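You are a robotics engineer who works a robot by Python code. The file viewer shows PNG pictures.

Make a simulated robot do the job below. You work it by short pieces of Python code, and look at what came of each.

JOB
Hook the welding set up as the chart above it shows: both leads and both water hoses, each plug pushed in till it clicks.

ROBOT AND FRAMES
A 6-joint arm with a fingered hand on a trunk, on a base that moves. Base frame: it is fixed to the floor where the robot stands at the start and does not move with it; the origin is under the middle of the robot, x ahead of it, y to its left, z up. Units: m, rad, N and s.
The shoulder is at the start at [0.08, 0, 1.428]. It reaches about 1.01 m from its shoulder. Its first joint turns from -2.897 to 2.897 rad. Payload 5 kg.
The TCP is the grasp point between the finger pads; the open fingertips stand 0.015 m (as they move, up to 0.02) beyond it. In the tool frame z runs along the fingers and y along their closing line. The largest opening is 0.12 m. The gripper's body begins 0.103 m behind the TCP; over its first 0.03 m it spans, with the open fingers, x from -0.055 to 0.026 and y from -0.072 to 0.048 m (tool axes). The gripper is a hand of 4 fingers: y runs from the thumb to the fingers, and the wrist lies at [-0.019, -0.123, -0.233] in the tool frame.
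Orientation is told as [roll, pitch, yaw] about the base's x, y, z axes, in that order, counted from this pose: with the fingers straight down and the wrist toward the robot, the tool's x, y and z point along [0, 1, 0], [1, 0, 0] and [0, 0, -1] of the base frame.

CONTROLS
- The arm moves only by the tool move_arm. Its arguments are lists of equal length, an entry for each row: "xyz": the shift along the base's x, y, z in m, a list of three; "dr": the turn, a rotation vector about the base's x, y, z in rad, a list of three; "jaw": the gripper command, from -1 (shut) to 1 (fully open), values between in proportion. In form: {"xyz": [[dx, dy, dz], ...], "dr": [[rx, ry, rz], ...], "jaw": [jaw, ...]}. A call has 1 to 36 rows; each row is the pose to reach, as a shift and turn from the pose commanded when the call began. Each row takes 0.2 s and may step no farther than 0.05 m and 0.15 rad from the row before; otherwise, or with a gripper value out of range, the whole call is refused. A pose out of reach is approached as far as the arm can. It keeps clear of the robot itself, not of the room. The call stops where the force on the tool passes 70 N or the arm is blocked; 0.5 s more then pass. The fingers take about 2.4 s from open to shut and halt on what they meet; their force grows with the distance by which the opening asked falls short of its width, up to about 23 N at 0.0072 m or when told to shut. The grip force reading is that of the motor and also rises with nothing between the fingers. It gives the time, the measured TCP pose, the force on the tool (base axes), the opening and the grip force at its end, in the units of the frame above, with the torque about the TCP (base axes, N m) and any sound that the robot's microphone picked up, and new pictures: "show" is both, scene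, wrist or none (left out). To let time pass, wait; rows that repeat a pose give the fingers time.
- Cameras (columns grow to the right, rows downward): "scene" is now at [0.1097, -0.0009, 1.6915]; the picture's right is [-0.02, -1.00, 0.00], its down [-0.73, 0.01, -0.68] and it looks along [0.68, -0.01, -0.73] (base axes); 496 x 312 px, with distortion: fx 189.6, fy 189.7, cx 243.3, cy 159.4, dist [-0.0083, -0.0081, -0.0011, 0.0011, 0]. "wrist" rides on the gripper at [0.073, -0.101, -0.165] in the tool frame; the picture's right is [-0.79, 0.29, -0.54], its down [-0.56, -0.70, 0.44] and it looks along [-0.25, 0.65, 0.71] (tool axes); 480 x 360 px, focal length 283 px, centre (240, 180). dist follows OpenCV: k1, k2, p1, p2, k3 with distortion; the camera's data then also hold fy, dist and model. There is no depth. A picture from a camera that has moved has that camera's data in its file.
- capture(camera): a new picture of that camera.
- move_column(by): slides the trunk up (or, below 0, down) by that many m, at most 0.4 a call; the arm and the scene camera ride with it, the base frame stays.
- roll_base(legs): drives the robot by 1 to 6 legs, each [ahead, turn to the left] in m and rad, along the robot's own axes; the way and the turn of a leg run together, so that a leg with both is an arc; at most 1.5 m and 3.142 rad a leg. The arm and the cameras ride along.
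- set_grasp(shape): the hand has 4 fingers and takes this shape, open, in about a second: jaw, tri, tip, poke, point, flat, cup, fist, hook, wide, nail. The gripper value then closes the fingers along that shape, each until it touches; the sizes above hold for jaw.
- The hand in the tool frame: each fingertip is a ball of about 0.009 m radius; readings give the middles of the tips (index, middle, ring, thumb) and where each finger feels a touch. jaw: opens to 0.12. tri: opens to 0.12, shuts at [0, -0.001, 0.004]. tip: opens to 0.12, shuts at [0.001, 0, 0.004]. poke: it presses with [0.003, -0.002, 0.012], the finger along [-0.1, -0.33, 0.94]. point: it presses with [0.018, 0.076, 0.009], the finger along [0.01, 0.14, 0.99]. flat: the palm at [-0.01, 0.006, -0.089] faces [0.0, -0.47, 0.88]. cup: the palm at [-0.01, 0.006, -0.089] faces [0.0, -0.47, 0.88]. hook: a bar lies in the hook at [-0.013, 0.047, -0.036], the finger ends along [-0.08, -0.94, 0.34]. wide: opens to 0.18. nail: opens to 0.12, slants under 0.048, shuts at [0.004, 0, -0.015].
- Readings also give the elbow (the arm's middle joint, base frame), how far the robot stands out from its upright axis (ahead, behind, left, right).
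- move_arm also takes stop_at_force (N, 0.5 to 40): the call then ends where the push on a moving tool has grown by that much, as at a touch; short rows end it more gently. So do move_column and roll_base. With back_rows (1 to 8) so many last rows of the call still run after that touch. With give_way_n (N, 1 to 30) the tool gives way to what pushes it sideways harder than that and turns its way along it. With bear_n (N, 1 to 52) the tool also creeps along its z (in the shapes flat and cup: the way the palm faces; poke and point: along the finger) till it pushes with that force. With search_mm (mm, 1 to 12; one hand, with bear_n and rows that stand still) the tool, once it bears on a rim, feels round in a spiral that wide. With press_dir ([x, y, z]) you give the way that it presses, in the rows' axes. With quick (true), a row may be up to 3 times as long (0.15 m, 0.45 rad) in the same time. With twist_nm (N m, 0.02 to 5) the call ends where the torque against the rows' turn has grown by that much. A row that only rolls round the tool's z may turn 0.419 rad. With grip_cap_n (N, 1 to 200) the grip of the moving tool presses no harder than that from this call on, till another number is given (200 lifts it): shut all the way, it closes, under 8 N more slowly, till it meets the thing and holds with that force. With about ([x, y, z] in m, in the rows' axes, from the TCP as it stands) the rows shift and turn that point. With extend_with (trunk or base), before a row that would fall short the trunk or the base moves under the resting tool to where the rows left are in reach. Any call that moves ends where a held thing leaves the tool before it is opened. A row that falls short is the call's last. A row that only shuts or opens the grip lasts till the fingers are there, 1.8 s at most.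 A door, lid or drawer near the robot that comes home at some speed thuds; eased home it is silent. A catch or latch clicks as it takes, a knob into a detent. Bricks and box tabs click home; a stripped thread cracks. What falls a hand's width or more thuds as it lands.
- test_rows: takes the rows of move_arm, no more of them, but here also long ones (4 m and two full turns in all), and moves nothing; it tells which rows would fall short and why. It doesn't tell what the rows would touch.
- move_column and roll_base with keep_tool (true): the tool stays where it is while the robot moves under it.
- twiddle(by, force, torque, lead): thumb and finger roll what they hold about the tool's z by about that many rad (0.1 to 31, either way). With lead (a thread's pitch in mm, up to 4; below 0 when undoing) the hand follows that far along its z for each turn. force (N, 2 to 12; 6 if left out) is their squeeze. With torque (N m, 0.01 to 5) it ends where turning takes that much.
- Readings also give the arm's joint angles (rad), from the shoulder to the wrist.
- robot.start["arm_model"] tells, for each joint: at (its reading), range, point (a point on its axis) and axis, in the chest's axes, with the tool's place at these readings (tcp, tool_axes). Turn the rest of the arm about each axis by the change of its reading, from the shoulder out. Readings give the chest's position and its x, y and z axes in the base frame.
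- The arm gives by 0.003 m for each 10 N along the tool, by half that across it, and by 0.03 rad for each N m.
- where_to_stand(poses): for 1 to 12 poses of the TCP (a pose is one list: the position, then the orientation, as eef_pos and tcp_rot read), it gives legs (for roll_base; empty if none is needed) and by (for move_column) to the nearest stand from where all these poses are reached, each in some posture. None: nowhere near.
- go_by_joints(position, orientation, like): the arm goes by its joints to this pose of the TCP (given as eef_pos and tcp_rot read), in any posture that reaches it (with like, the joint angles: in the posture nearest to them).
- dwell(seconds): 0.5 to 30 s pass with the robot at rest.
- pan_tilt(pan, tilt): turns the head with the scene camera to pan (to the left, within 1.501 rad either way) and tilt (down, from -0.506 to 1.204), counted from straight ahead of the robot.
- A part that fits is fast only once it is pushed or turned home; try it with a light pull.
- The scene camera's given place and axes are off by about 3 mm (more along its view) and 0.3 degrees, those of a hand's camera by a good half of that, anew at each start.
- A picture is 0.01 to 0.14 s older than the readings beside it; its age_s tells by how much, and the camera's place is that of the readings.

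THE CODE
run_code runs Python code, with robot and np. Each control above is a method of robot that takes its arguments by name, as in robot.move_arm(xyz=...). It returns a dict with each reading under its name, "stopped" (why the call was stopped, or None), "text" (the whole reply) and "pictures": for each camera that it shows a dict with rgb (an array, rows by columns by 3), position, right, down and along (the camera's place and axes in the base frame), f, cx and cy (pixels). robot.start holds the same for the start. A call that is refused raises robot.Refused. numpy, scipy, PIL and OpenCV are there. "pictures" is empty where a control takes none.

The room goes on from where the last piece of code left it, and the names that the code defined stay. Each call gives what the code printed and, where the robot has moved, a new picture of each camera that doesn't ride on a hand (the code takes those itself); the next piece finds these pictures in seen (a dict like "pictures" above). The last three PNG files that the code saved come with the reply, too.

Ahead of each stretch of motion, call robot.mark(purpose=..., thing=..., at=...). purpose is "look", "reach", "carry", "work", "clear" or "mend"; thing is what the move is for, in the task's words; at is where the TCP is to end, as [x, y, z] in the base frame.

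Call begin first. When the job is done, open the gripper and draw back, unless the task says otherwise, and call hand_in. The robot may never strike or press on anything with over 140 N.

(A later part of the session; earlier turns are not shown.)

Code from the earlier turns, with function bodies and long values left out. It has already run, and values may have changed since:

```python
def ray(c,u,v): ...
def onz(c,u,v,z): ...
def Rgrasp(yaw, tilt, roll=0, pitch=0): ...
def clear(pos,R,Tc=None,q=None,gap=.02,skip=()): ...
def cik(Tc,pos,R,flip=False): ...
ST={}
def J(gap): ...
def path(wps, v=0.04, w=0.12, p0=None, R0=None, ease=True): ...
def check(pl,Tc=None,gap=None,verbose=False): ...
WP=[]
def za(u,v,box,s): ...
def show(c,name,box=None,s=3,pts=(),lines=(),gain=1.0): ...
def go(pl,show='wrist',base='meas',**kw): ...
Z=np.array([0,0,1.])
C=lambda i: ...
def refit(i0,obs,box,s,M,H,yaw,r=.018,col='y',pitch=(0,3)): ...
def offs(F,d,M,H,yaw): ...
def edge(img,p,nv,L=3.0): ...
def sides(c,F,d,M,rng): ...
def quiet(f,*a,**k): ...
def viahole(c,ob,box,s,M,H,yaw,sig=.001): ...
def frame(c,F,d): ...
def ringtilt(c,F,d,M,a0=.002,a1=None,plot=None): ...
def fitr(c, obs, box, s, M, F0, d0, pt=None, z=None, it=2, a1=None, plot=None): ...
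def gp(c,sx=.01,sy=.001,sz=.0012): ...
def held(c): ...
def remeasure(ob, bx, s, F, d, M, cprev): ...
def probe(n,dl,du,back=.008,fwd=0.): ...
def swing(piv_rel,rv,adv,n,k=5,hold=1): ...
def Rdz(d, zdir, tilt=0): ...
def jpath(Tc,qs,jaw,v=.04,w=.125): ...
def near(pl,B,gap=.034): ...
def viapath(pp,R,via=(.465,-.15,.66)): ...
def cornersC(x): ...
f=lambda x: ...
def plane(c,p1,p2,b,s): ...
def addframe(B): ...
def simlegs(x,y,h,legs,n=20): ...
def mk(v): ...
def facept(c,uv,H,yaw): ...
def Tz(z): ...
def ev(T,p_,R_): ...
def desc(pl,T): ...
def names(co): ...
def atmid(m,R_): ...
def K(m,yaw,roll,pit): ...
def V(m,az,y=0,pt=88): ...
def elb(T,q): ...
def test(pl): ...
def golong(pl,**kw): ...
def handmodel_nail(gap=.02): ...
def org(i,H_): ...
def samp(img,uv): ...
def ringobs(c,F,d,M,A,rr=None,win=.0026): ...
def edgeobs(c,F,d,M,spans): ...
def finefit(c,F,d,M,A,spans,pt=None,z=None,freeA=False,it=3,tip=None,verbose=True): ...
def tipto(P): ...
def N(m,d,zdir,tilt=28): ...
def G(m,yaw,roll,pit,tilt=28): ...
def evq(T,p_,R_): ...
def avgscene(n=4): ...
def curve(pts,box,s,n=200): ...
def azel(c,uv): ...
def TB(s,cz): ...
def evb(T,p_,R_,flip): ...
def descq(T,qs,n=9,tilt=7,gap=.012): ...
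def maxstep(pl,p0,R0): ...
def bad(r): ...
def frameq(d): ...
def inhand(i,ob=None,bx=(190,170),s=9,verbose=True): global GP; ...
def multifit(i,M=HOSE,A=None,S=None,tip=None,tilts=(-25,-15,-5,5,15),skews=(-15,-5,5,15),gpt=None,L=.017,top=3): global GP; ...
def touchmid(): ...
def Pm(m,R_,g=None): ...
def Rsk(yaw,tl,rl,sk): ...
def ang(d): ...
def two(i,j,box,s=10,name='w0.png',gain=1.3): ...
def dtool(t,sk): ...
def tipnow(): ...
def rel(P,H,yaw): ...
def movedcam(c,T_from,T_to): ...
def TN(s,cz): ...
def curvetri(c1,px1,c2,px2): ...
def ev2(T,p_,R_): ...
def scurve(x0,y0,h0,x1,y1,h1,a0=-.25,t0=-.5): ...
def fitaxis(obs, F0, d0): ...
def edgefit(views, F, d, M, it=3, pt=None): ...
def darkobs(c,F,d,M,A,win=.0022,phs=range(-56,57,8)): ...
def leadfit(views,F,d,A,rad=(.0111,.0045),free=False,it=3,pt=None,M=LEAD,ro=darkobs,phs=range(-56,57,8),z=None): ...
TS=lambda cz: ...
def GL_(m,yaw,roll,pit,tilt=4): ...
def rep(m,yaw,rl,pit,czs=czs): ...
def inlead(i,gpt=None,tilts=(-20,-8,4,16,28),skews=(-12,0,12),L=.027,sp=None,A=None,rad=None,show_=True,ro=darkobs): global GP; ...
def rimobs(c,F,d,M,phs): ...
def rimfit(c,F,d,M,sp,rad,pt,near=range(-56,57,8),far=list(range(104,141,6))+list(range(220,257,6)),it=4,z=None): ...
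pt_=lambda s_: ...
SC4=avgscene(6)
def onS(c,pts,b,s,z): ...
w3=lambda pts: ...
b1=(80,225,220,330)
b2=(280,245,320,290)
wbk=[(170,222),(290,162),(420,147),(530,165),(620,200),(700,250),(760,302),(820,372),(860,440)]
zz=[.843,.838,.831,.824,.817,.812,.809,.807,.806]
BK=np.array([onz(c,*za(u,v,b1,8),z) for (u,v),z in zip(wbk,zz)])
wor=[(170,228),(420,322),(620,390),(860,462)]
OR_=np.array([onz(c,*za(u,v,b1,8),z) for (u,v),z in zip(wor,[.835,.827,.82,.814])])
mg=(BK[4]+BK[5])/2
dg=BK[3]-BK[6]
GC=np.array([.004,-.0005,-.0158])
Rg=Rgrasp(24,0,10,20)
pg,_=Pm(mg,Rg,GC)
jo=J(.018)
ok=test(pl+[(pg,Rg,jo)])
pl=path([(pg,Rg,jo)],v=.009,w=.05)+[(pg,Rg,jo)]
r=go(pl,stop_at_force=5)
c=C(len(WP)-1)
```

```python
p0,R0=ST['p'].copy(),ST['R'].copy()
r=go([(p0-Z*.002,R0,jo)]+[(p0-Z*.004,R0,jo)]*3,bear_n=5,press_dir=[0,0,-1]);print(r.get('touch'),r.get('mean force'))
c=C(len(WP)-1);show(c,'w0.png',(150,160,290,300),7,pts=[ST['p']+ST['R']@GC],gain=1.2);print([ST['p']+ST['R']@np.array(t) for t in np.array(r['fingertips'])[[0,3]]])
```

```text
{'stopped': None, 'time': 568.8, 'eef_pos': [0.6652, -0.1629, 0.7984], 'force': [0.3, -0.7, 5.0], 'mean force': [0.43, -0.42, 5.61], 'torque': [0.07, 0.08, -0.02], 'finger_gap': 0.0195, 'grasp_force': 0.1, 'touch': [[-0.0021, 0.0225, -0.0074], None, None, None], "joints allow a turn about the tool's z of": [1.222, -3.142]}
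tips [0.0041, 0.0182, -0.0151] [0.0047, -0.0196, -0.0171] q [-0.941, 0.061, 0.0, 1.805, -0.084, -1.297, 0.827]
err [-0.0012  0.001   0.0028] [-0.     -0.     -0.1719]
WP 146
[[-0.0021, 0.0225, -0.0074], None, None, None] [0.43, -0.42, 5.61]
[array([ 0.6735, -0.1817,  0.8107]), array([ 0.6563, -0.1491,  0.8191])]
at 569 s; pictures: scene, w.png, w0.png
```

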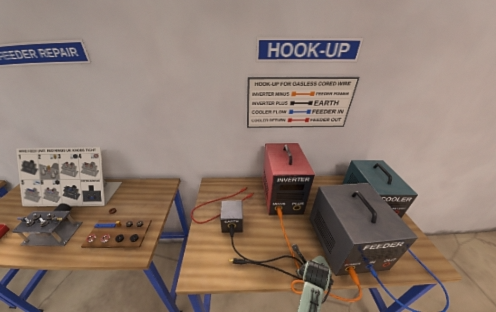

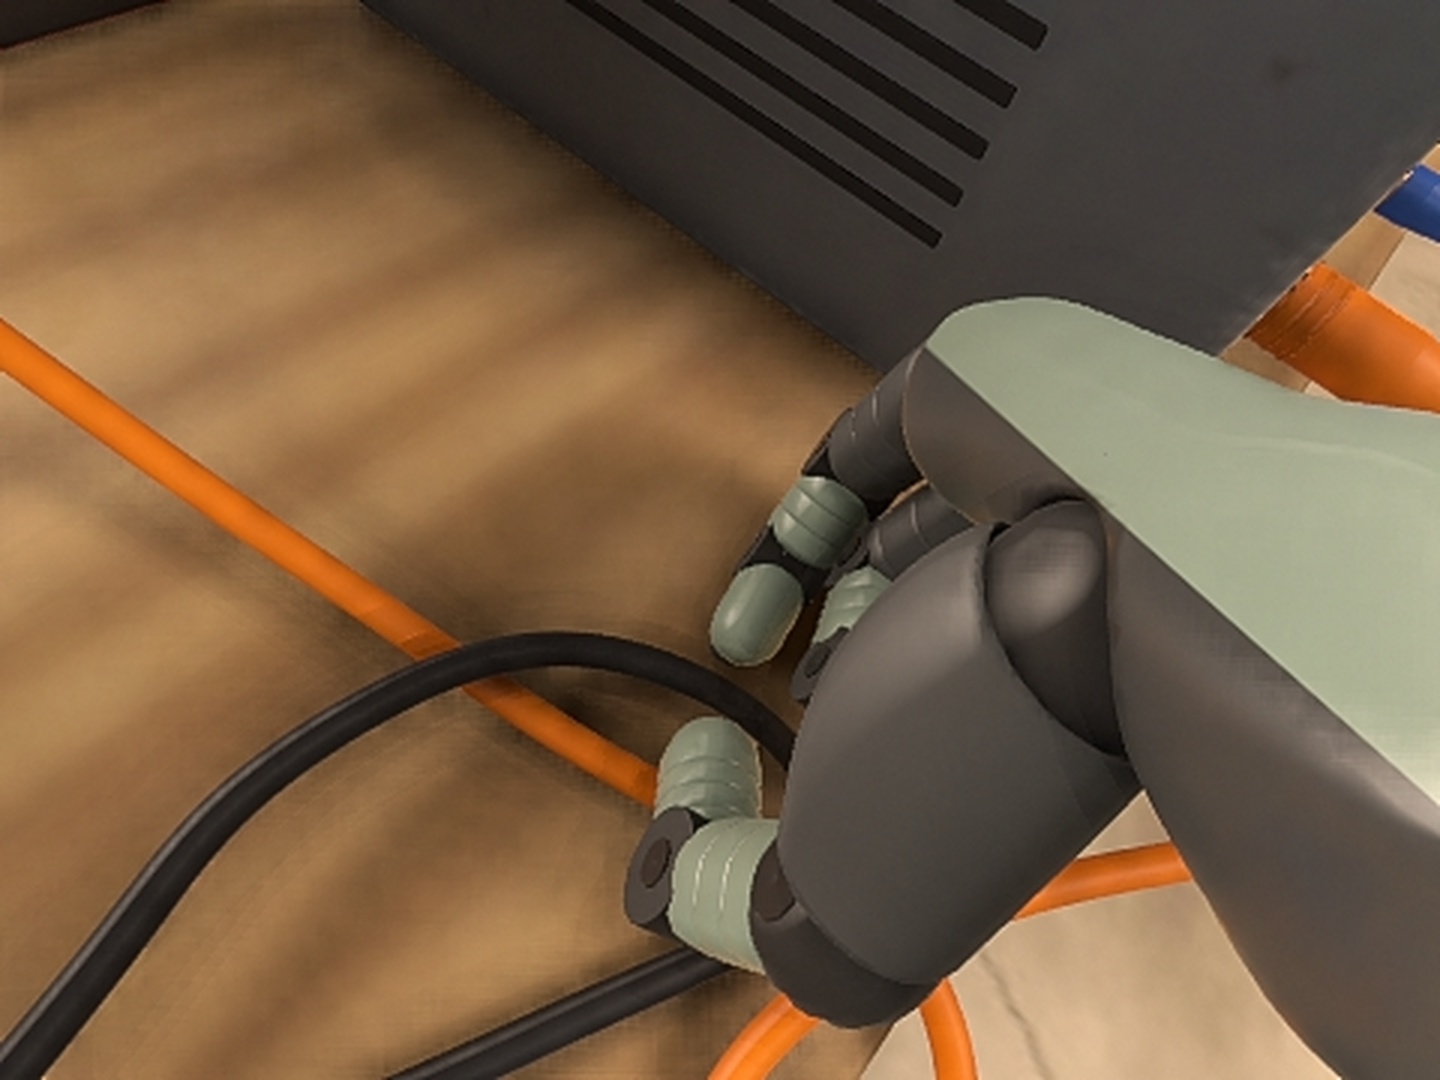

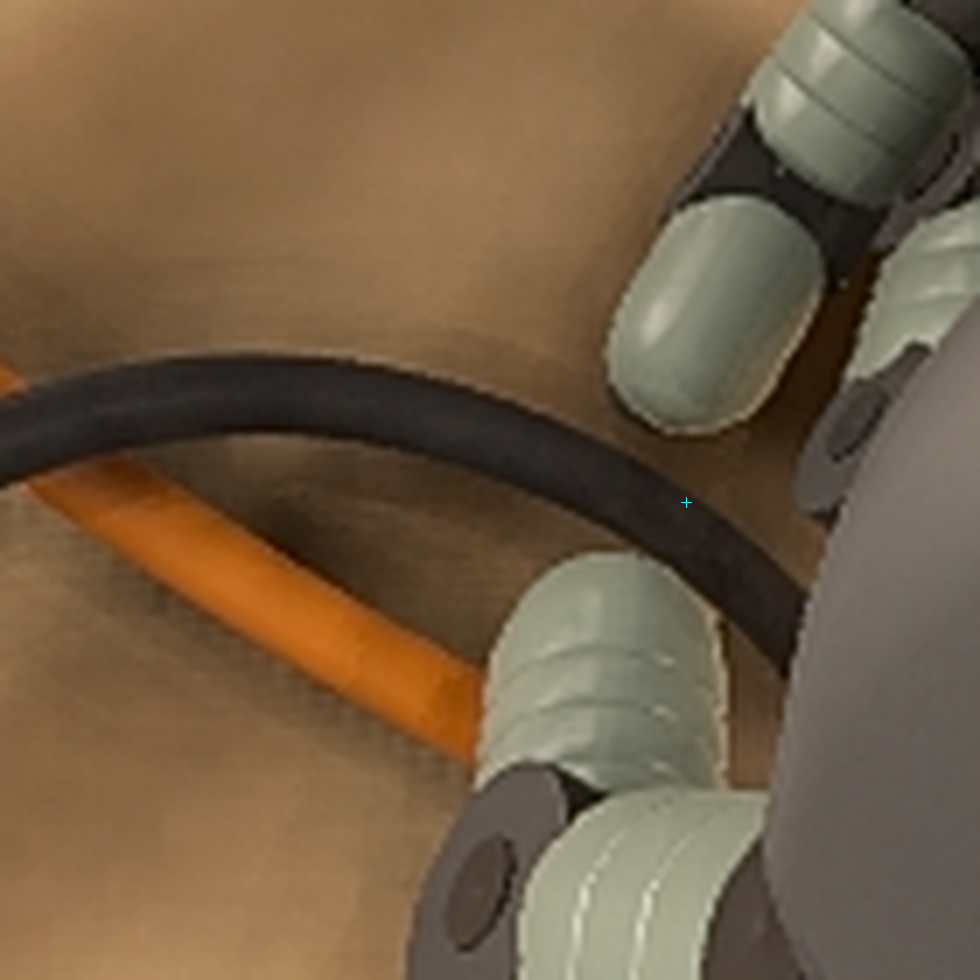

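```python
p0,R0=ST['p'].copy(),ST['R'].copy()
r=go([(p0,R0,-1)]*6,bear_n=4,press_dir=[0,0,-1]);print(r.get('touch'),r.get('mean force'))
c=C(len(WP)-1);show(c,'w1.png',(150,160,290,300),6,pts=[ST['p']+ST['R']@GC],gain=1.2)
robot.mark(purpose='work',thing='black lead: draw its free end out from under the orange lead',at=[0.72,-0.08,1.13])
p0=ST['p'].copy()
r=go([(p0+np.array([.002,-.002,.008])*k,R0,-1) for k in(1,2,3,4)]);print(r.get('touch'))
c=C(len(WP)-1);show(c,'w0.png',(150,160,290,300),6,pts=[ST['p']+ST['R']@GC],gain=1.2)
```

```text
{'stopped': None, 'time': 571.3, 'eef_pos': [0.6653, -0.1629, 0.7984], 'force': [0.9, -0.3, 4.5], 'mean force': [0.76, -0.28, 3.86], 'torque': [0.11, 0.03, 0.0], 'finger_gap': 0.0, 'grasp_force': 22.8, "joints allow a turn about the tool's z of": [1.222, -3.142]}
tips [0.0054, 0.005, -0.0138] [0.0027, -0.014, -0.0166] q [-0.939, 0.061, 0.0, 1.803, -0.082, -1.297, 0.826]
err [0.0001 0.     0.    ] [ 0.002  -0.1267  0.1527]
WP 147
None [0.76, -0.28, 3.86]
{'stopped': None, 'time': 572.5, 'eef_pos': [0.6741, -0.1701, 0.8279], 'force': [-1.1, 1.7, -0.2], 'torque': [0.03, -0.04, -0.02], 'finger_gap': 0.0, 'grasp_force': 22.9, "joints allow a turn about the tool's z of": [1.047, -2.793]}
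tips [0.0054, 0.005, -0.0138] [0.0027, -0.014, -0.0166] q [-0.934, 0.099, 0.0, 1.85, -0.082, -1.379, 0.822]
err [ 0.0008  0.0008 -0.0025] [-0.0756 -0.103  -0.4679]
WP 148
None
at 572 s; pictures: scene, w1.png, w.png, w0.png
```

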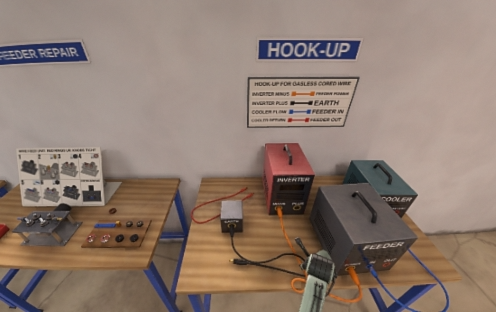

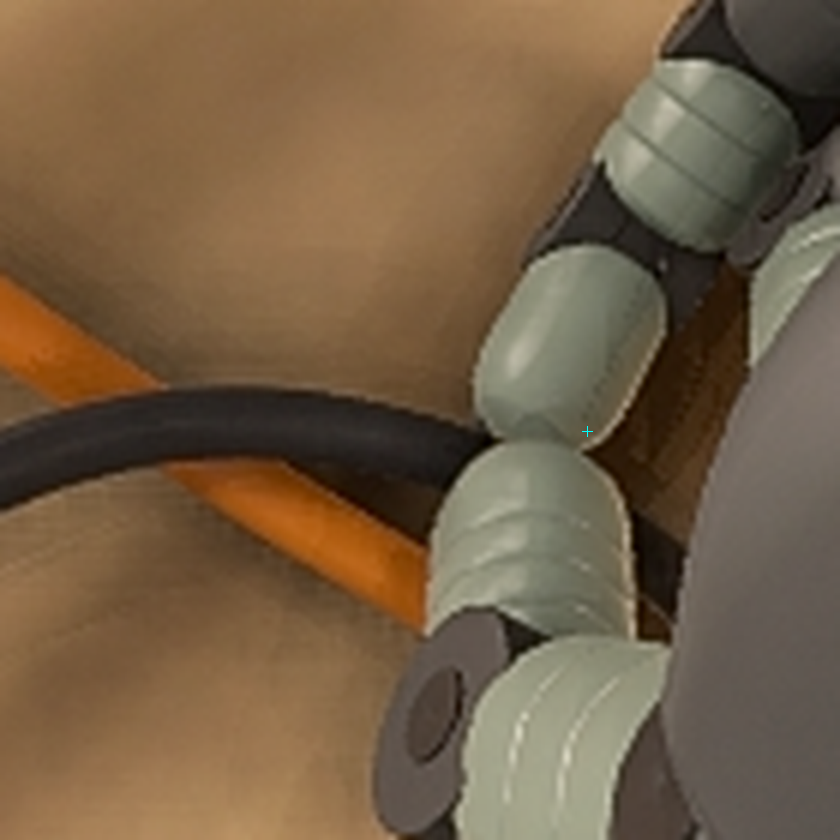

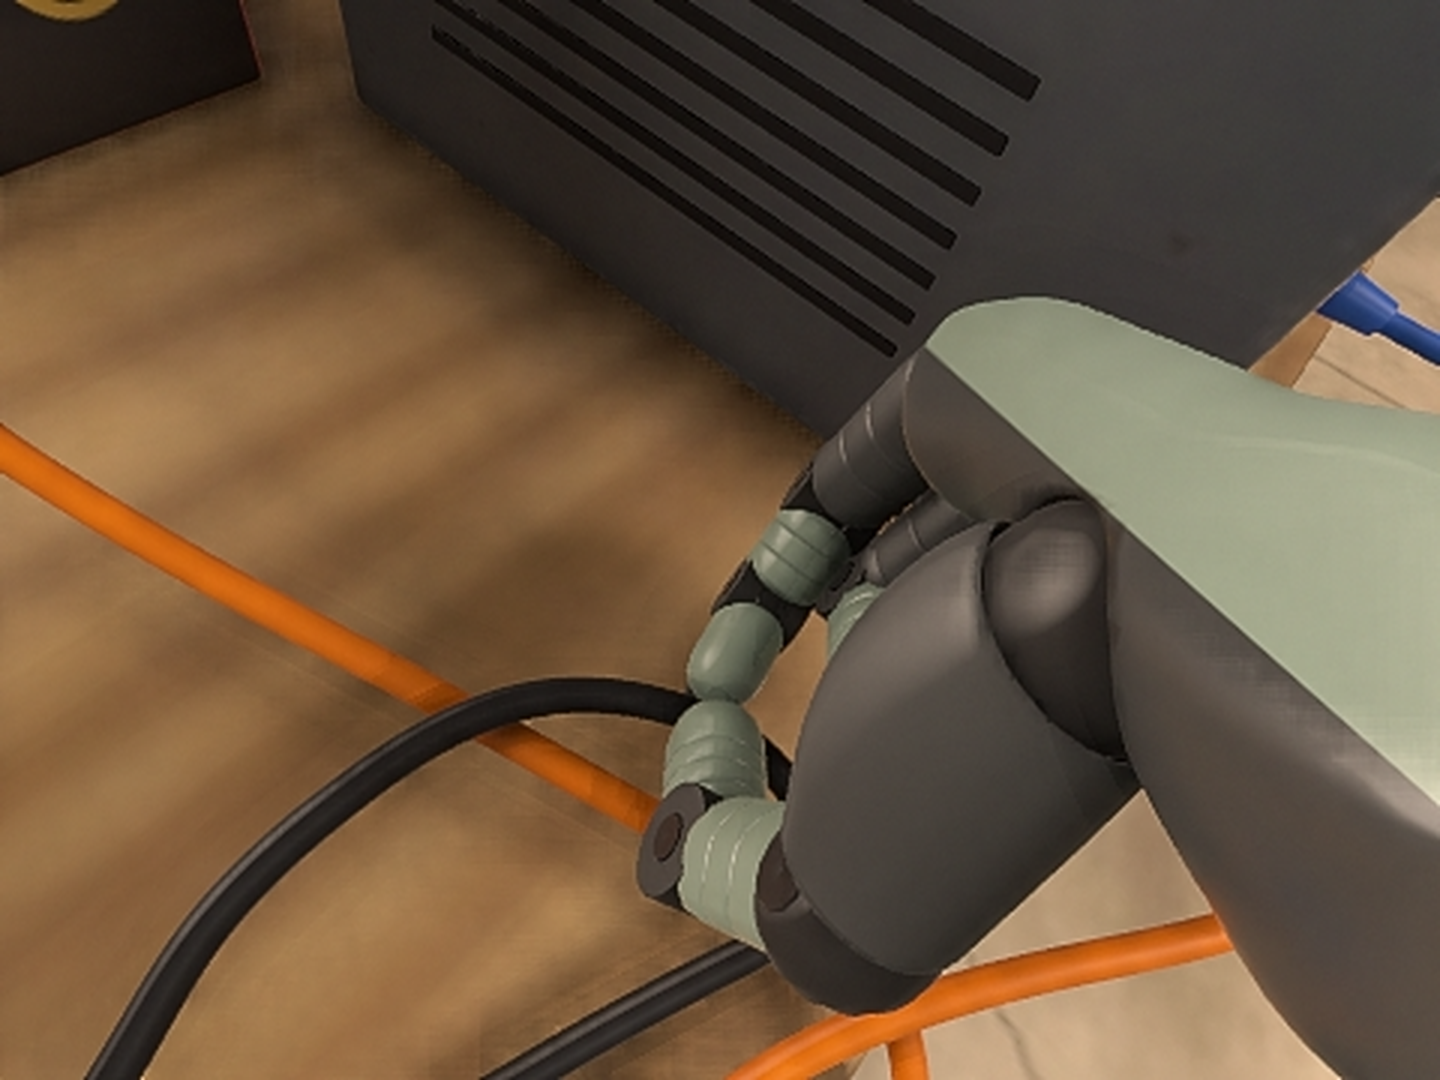

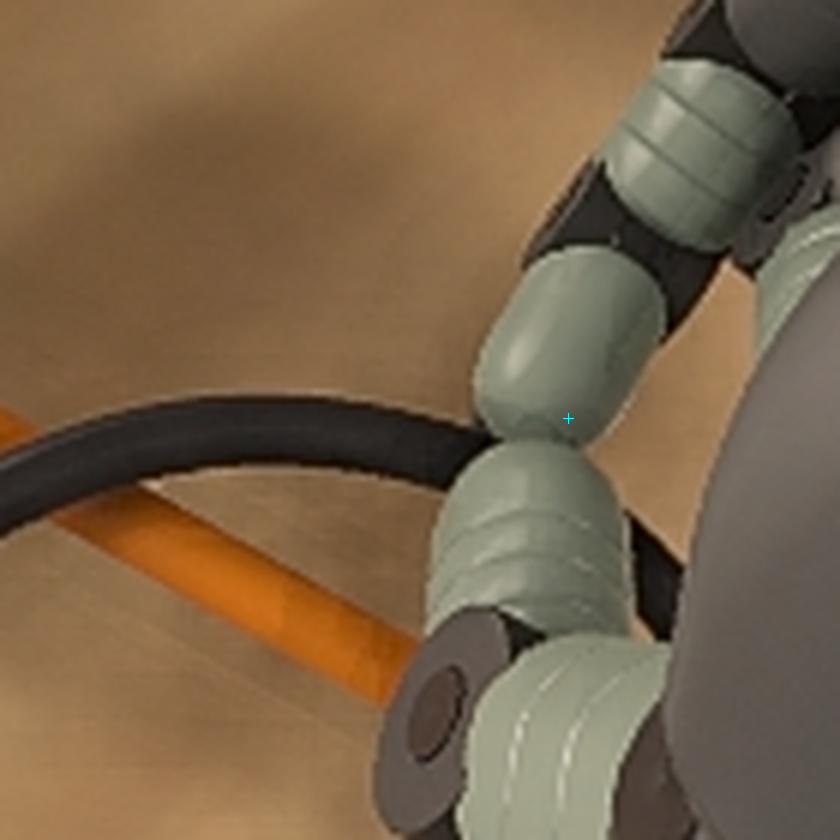

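```python
GK=np.array([.004,-.004,-.008])
def GK_(m,yaw,roll,pit): return Pm(m,Rgrasp(yaw,0,roll,pit),GK)
Tc=ST['Tc'];print(ST['p']+ST['R']@GK)
W=[GK_((.675,-.18,.88),38,5,20),GK_((.675,-.175,.96),55,0,20)]
qs=[cik(Tc,ST['p'],ST['R'])]+[cik(Tc,*w) for w in W];print(np.array(qs).round(2))
pl=jpath(Tc,qs,-1,v=.018,w=.08);check(pl,gap=.01);ok=test(pl)
if ok:
    r=go(pl);print(r['force'])
    cs=avgscene(3);show(cs,'s0.png',(215,190,375,312),7,gain=1.2)
```

```text
[ 0.6738 -0.1675  0.8373]
[[-0.94  0.1   0.    1.85 -0.09 -1.38  0.82]
 [-0.86  0.12  0.    1.93  0.04 -1.4   0.54]
 [-0.8   0.2   0.    2.05  0.23 -1.57  0.27]]
rows 9 joint margin 0.44 at 8 clear (0.007, 'palm', 'feed') at 4 max dq 0.09 end q [-0.8   0.2   0.    2.05  0.23 -1.57  0.27]
every row is in reach
{'stopped': None, 'time': 574.6, 'eef_pos': [0.6785, -0.1785, 0.9505], 'force': [-0.9, 1.3, -2.9], 'torque': [0.0, -0.01, -0.04], 'finger_gap': 0.0, 'grasp_force': 23.1, "joints allow a turn about the tool's z of": [0.873, -1.745]}
tips [0.0054, 0.005, -0.0138] [0.0027, -0.014, -0.0166] q [-0.799, 0.206, 0.0, 2.047, 0.236, -1.566, 0.262]
err [ 0.001  -0.0004 -0.0007] [-0.0635  0.1163  0.2857]
WP 149
[-0.9, 1.3, -2.9]
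at 575 s; pictures: scene, w.png, s0.png
```

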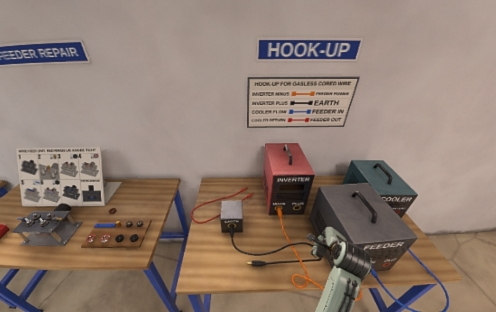

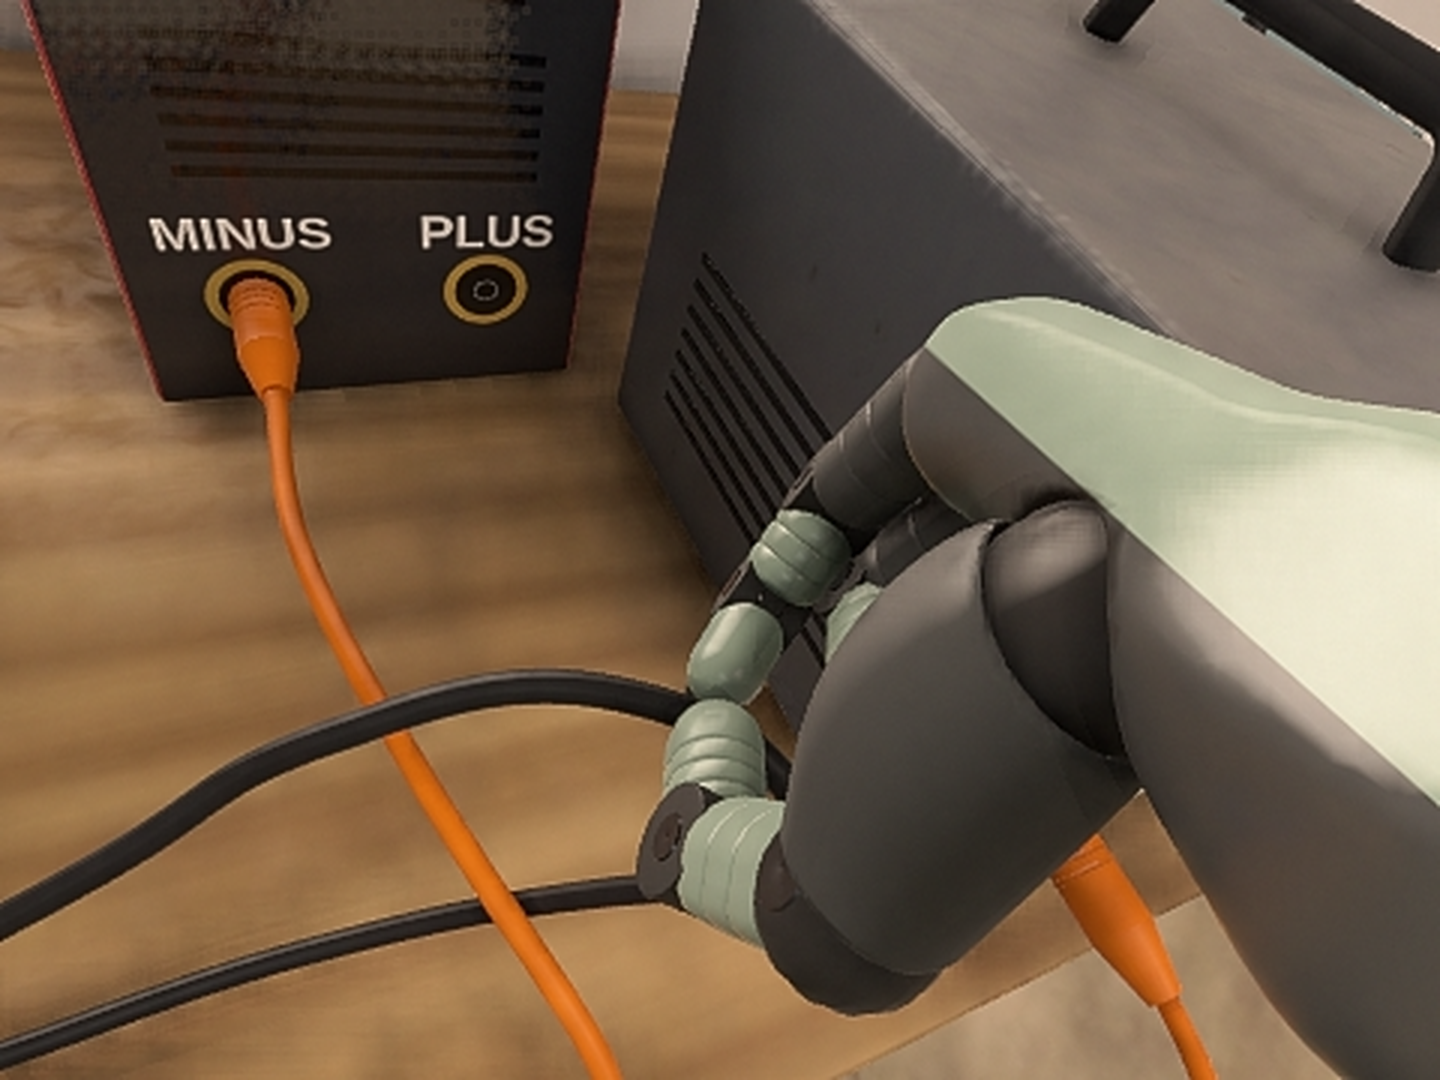

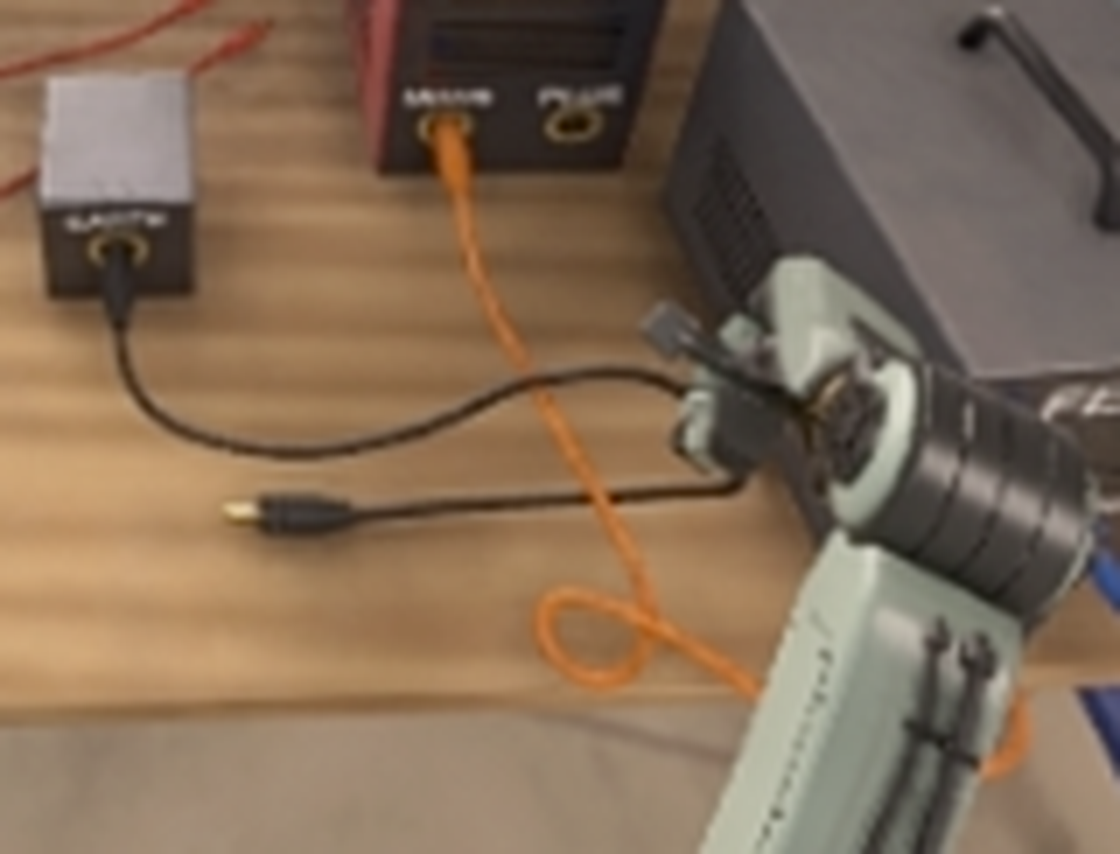

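```python
Tc=ST['Tc']
W=[GK_((.685,-.175,1.01),66,0,22),GK_((.695,-.155,1.07),78,0,22)]
qs=[cik(Tc,ST['p'],ST['R'])]+[cik(Tc,*w) for w in W];print(np.array(qs).round(2))
pl=jpath(Tc,qs,-1,v=.015,w=.08);check(pl,gap=.01);ok=test(pl)
if ok:
    r=go(pl+[pl[-1]]*2,stop_at_force=5);print(r['force'],r.get('mean force'))
    cs=avgscene(3);show(cs,'s0.png',(215,190,375,312),7,gain=1.2)
```

```text
[[-0.8   0.21  0.    2.05  0.24 -1.57  0.26]
 [-0.75  0.33  0.    2.02  0.42 -1.71  0.15]
 [-0.75  0.48  0.    2.    0.55 -1.88  0.09]]
rows 10 joint margin 0.12 at 9 clear (0.004, 'palm', 'feed') at 1 max dq 0.05 end q [-0.75  0.48  0.    2.    0.55 -1.88  0.09]
every row is in reach
{'stopped': None, 'time': 579.9, 'eef_pos': [0.6989, -0.154, 1.0623], 'force': [0.7, 2.6, -3.0], 'mean force': [0.59, 2.97, -3.61], 'torque': [-0.07, 0.0, -0.04], 'finger_gap': 0.0, 'grasp_force': 23.5, "joints allow a turn about the tool's z of": [0.349, -1.047]}
tips [0.0067, 0.0056, -0.013] [0.0027, -0.014, -0.0166] q [-0.756, 0.475, 0.0, 2.007, 0.552, -1.878, 0.091]
err [0.0004 0.0025 0.0011] [-0.2565 -0.4129 -0.1397]
WP 150
[0.7, 2.6, -3.0] [0.59, 2.97, -3.61]
at 580 s; pictures: scene, w.png, s0.png
```

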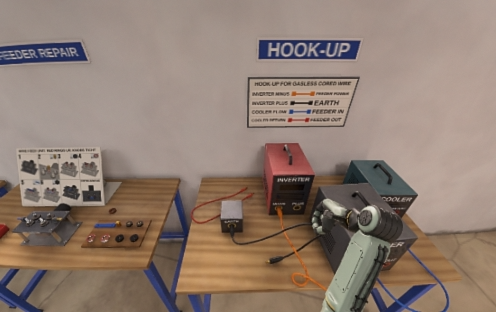

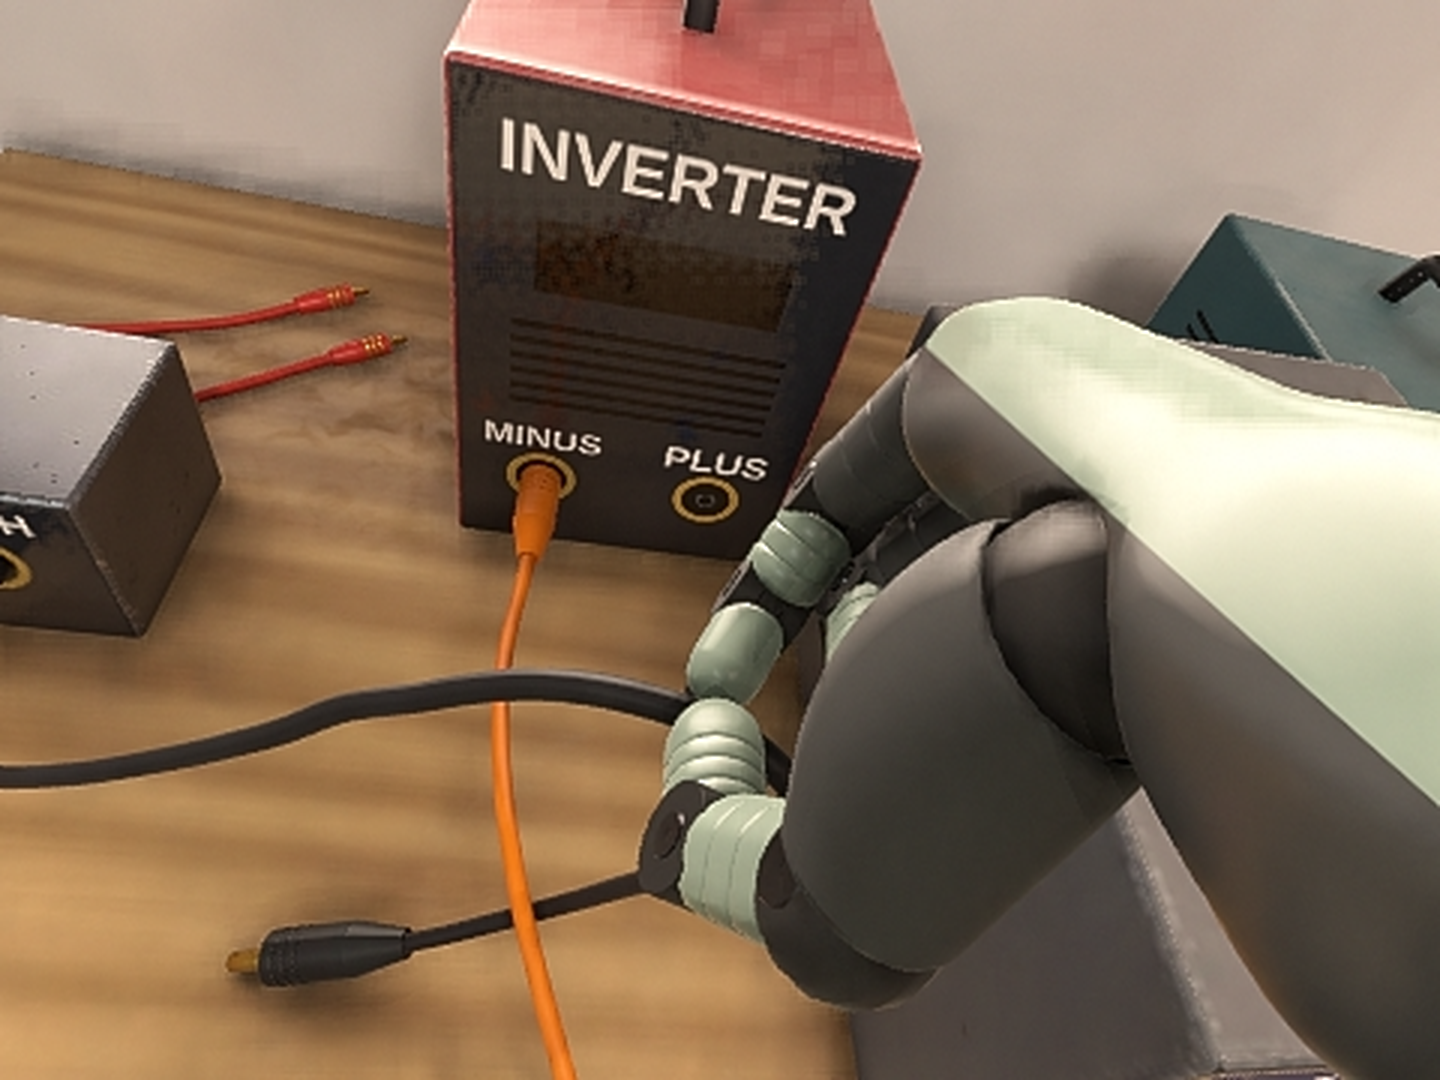

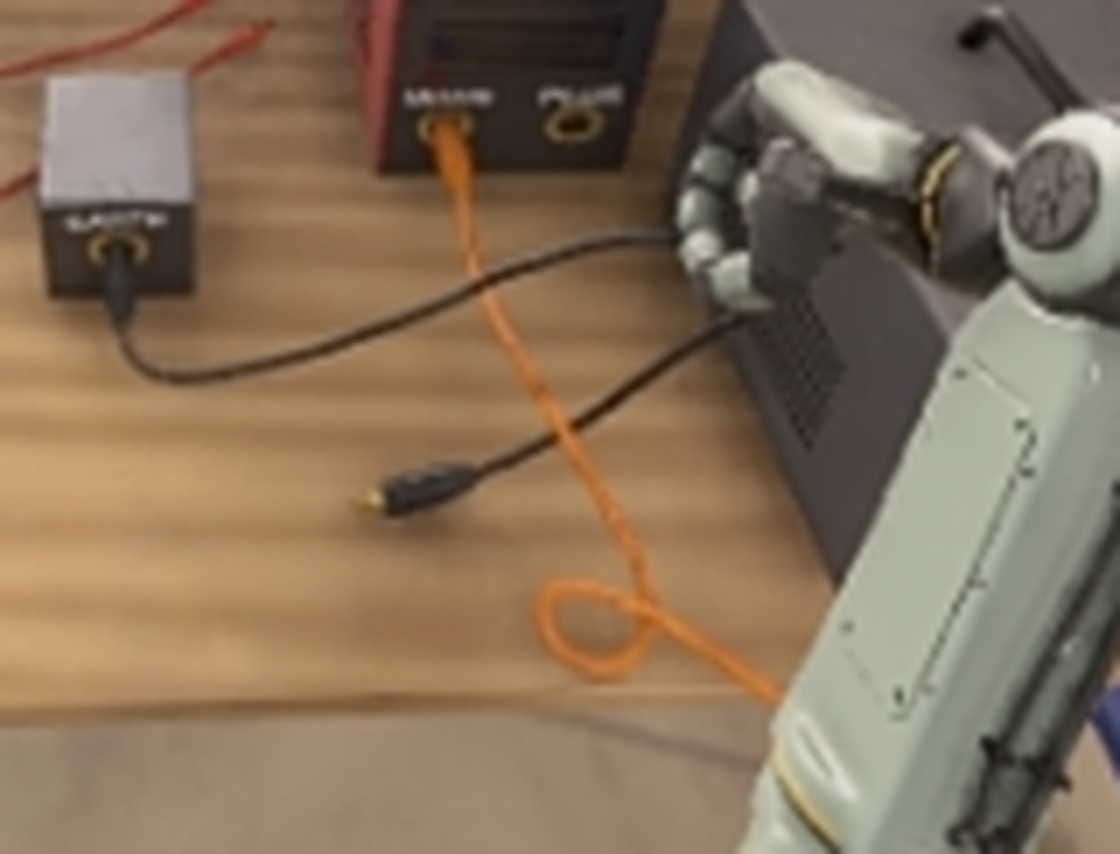

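```python
Tc=ST['Tc']
for w in[((.70,-.125,1.11),80,0,0),((.70,-.10,1.145),82,0,-22),((.70,-.10,1.145),82,-15,-22),((.71,-.05,1.19),85,-15,-30)]:
    P=GK_(*w);print(w,[float(round(ev2(TS(cz),*P),2)) for cz in(1.37,1.45,1.55)],clear(*P)[0])
W=[GK_((.70,-.13,1.105),80,-10,2),GK_((.70,-.10,1.145),82,-18,-20)]
qs=[cik(Tc,ST['p'],ST['R'])]+[cik(Tc,*w) for w in W];print(np.array(qs).round(2))
pl=jpath(Tc,qs,-1,v=.015,w=.07);check(pl,gap=.01);ok=test(pl)
```

```text
((0.7, -0.125, 1.11), 80, 0, 0) [-0.04, 0.17, 0.44] (0.134, 'curl', 'feed')
((0.7, -0.1, 1.145), 82, 0, -22) [-0.06, 0.13, 0.39] (0.196, 'curl', 'feed')
((0.7, -0.1, 1.145), 82, -15, -22) [0.17, 0.29, 0.43] (0.201, 'index', 'feed')
((0.71, -0.05, 1.19), 85, -15, -30) [0.11, 0.27, 0.38] (0.225, 'knuck', 'inv')
[[-0.76  0.48  0.    2.01  0.55 -1.88  0.09]
 [-0.94  0.45  0.    2.22  0.2  -1.86 -0.07]
 [-1.18  0.43  0.    2.36 -0.18 -1.79 -0.34]]
rows 13 joint margin 0.13 at 0 clear (0.073, 'curl', 'feed') at 0 max dq 0.07 end q [-1.18  0.43  0.    2.36 -0.18 -1.79 -0.34]
every row is in reach
at 580 s; pictures: scene
```

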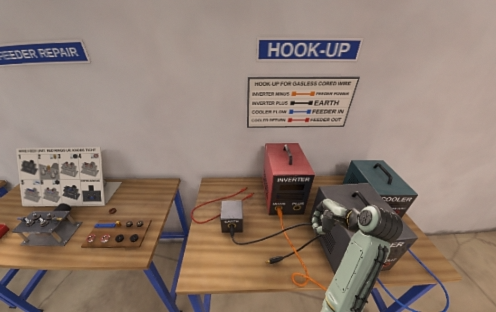

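```python
r=go(pl+[pl[-1]]*2,stop_at_force=5);print(r['force'],r.get('mean force'),r.get('heard'))
cs=avgscene(3);show(cs,'s0.png',(215,170,375,312),7,gain=1.2)
```

```text
{'stopped': None, 'time': 584.5, 'eef_pos': [0.7052, -0.1069, 1.1398], 'force': [0.6, 3.3, -4.9], 'mean force': [-0.02, 3.37, -5.17], 'torque': [-0.04, -0.04, -0.08], 'finger_gap': 0.0, 'grasp_force': 22.9, "joints allow a turn about the tool's z of": [1.571, -0.524]}
tips [0.0067, 0.0056, -0.013] [0.0027, -0.014, -0.0166] q [-1.169, 0.422, 0.0, 2.361, -0.173, -1.794, -0.34]
err [ 0.0001 -0.0001 -0.0008] [ 0.3102  0.2104 -0.1228]
WP 151
[0.6, 3.3, -4.9] [-0.02, 3.37, -5.17] None
at 584 s; pictures: scene, w.png, s0.png
```

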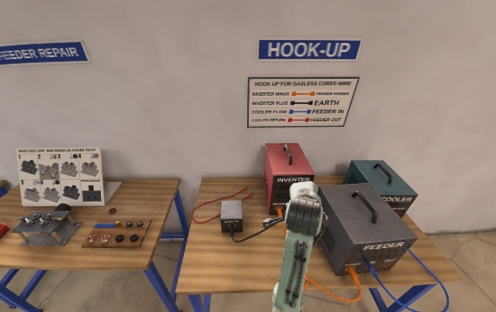

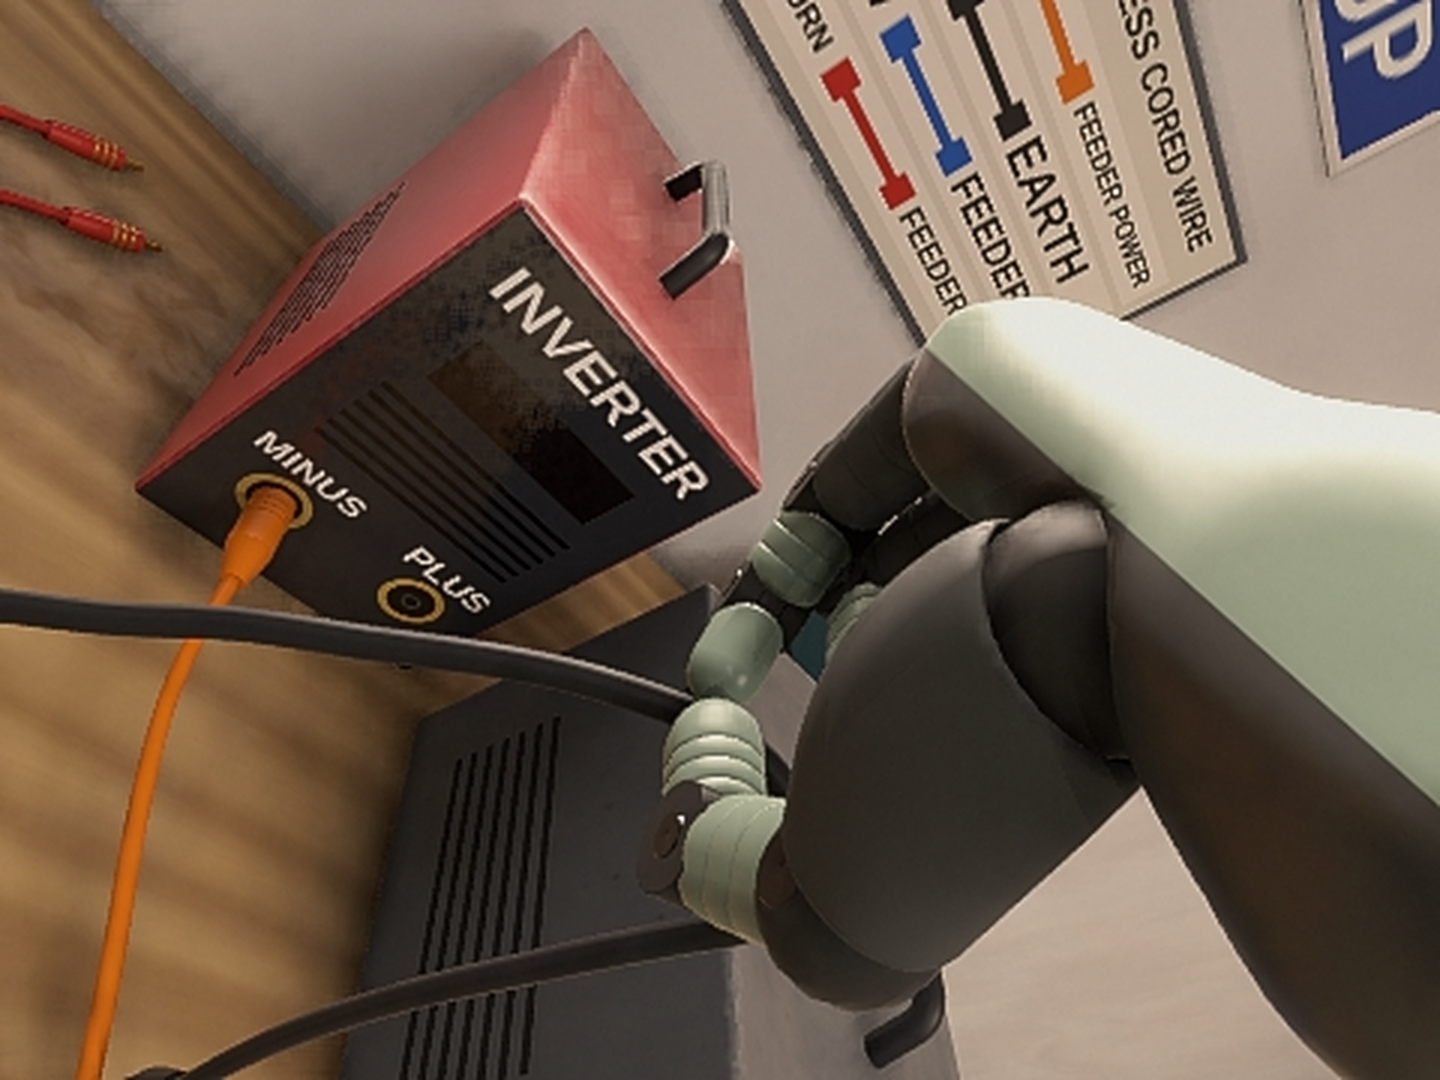

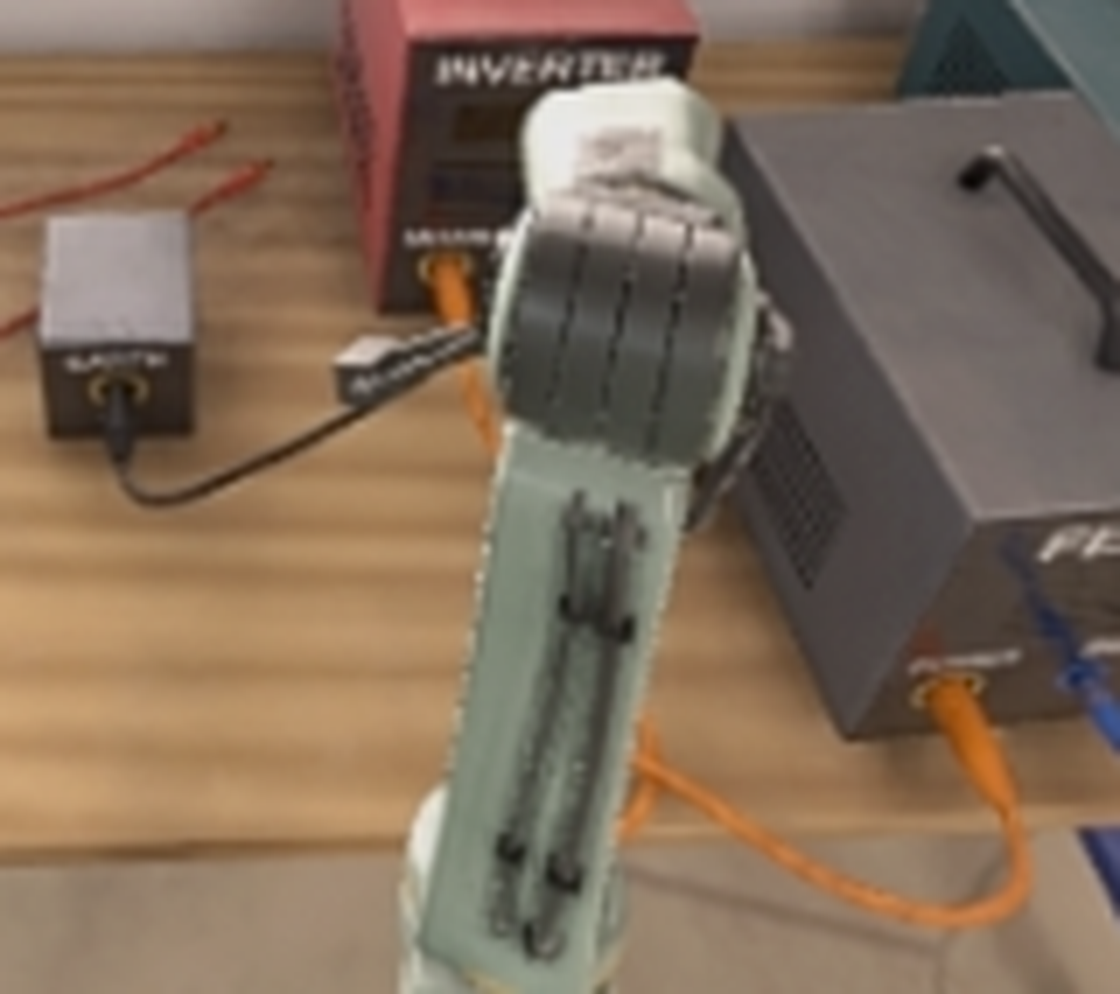

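```python
c=C(151);b3=(20,290,260,360);show(c,'w0.png',b3,6,gain=1.5)
def widthat(c,u,v,nv,L=10):
    im=c['rgb'].astype(float).sum(2);ts=np.linspace(-L,L,81);pr=samp(im,np.array([u,v])[None]+ts[:,None]*np.array(nv)[None]);return pr
def atdepth(c,u,v,dep):
    o,d=ray(c,u,v);return o+d*dep/(d@c['along'])
print(c['position'])
for u,v in[(230,313),(160,325),(100,341),(62,357)]:
    print([atdepth(c,u,v,dp).round(3) for dp in(.22,.26,.30,.34,.38)])
print('orange',[onz(c,u,v,z).round(3) for u,v in[(42,290),(31,355)] for z in(.82,.85,.88)])
```

```text
[0.5771 0.0227 1.2316]
[array([ 0.682, -0.155,  1.102]), array([ 0.701, -0.187,  1.079]), array([ 0.72 , -0.219,  1.055]), array([ 0.739, -0.251,  1.032]), array([ 0.758, -0.283,  1.008])]
[array([ 0.674, -0.131,  1.053]), array([ 0.692, -0.159,  1.02 ]), array([ 0.709, -0.187,  0.988]), array([ 0.727, -0.215,  0.955]), array([ 0.745, -0.243,  0.923])]
[array([ 0.665, -0.114,  1.009]), array([ 0.681, -0.138,  0.968]), array([ 0.697, -0.163,  0.928]), array([ 0.713, -0.188,  0.887]), array([ 0.729, -0.213,  0.847])]
[array([ 0.656, -0.106,  0.979]), array([ 0.67 , -0.129,  0.933]), array([ 0.685, -0.152,  0.887]), array([ 0.699, -0.176,  0.841]), array([ 0.713, -0.199,  0.795])]
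orange [array([ 0.764, -0.121,  0.82 ]), array([ 0.751, -0.111,  0.85 ]), array([ 0.737, -0.1  ,  0.88 ]), array([ 0.697, -0.15 ,  0.82 ]), array([ 0.688, -0.138,  0.85 ]), array([ 0.679, -0.125,  0.88 ])]
at 584 s; pictures: w0.png
```

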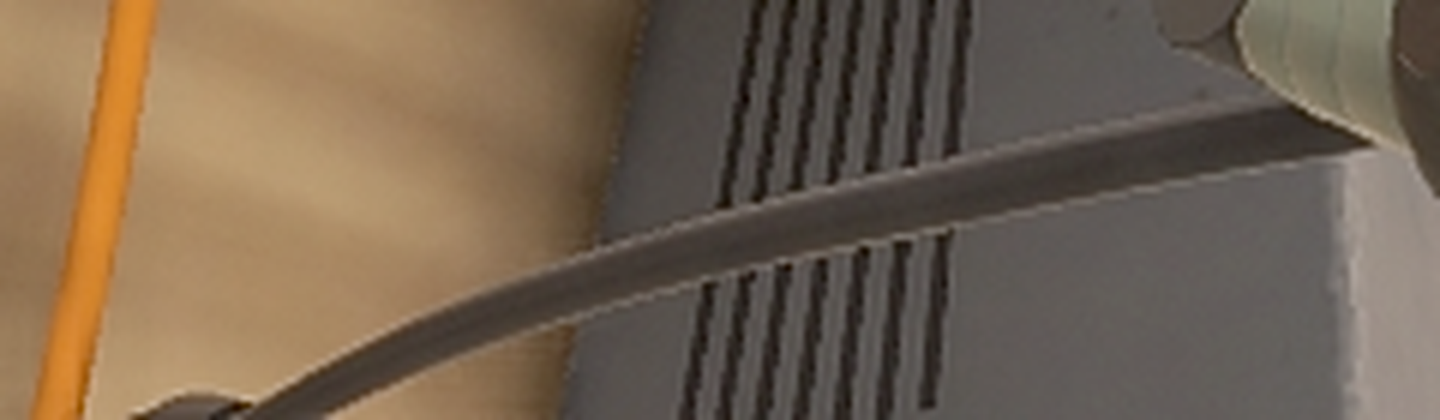

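```python
Tc=ST['Tc']
WS=[((.695,-.07,1.168),84,-18,-22),((.71,-.01,1.20),88,-18,-24),((.78,.05,1.205),92,-18,-20)]
for w in WS+[((.85,.05,1.15),95,-15,-15),((.80,.055,1.10),98,-12,-15),((.70,.065,1.04),102,-8,-10),((.60,.075,.95),108,-5,-5),((.535,.085,.84),115,0,0)]:
    P=GK_(*w);print(w,[float(round(ev2(TS(cz),*P),2)) for cz in(1.37,1.45,1.55)],clear(*P)[0],np.linalg.norm(np.array(w[0])-[.76,.166,.85]).round(3))
qs=[cik(Tc,ST['p'],ST['R'])]+[cik(Tc,*GK_(*w)) for w in WS];print(np.array(qs).round(2))
pl=jpath(Tc,qs,-1,v=.014,w=.07);check(pl,gap=.01);ok=test(pl)
```

```text
((0.695, -0.07, 1.168), 84, -18, -22) [0.14, 0.22, 0.35] (0.233, 'knuck', 'inv') 0.401
((0.71, -0.01, 1.2), 88, -18, -24) [0.08, 0.22, 0.33] (0.236, 'knuck', 'inv') 0.395
((0.78, 0.05, 1.205), 92, -18, -20) [0.19, 0.38, 0.53] (0.201, 'index', 'inv') 0.374
((0.85, 0.05, 1.15), 95, -15, -15) [0.38, 0.56, 0.79] (0.121, 'index', 'inv') 0.334
((0.8, 0.055, 1.1), 98, -12, -15) [0.35, 0.55, 0.71] (0.124, 'curl', 'inv') 0.276
((0.7, 0.065, 1.04), 102, -8, -10) [0.28, 0.43, 0.59] (0.176, 'knuck', 'earth') 0.223
((0.6, 0.075, 0.95), 108, -5, -5) [0.21, 0.37, 0.41] (0.164, 'knuck', 'table') 0.209
((0.535, 0.085, 0.84), 115, 0, 0) [0.34, 0.3, 0.33] (0.051, 'knuck', 'table') 0.239
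[[-1.17  0.43  0.    2.36 -0.18 -1.8  -0.34]
 [-1.26  0.47  0.    2.4  -0.24 -1.87 -0.38]
 [-1.41  0.57  0.    2.37 -0.34 -1.93 -0.42]
 [-1.48  0.66  0.    2.15 -0.29 -1.82 -0.31]]
rows 17 joint margin 0.07 at 8 clear (0.204, 'index', 'inv') at 16 max dq 0.04 end q [-1.48  0.66  0.    2.15 -0.29 -1.82 -0.31]
every row is in reach
at 584 s; pictures: scene
```

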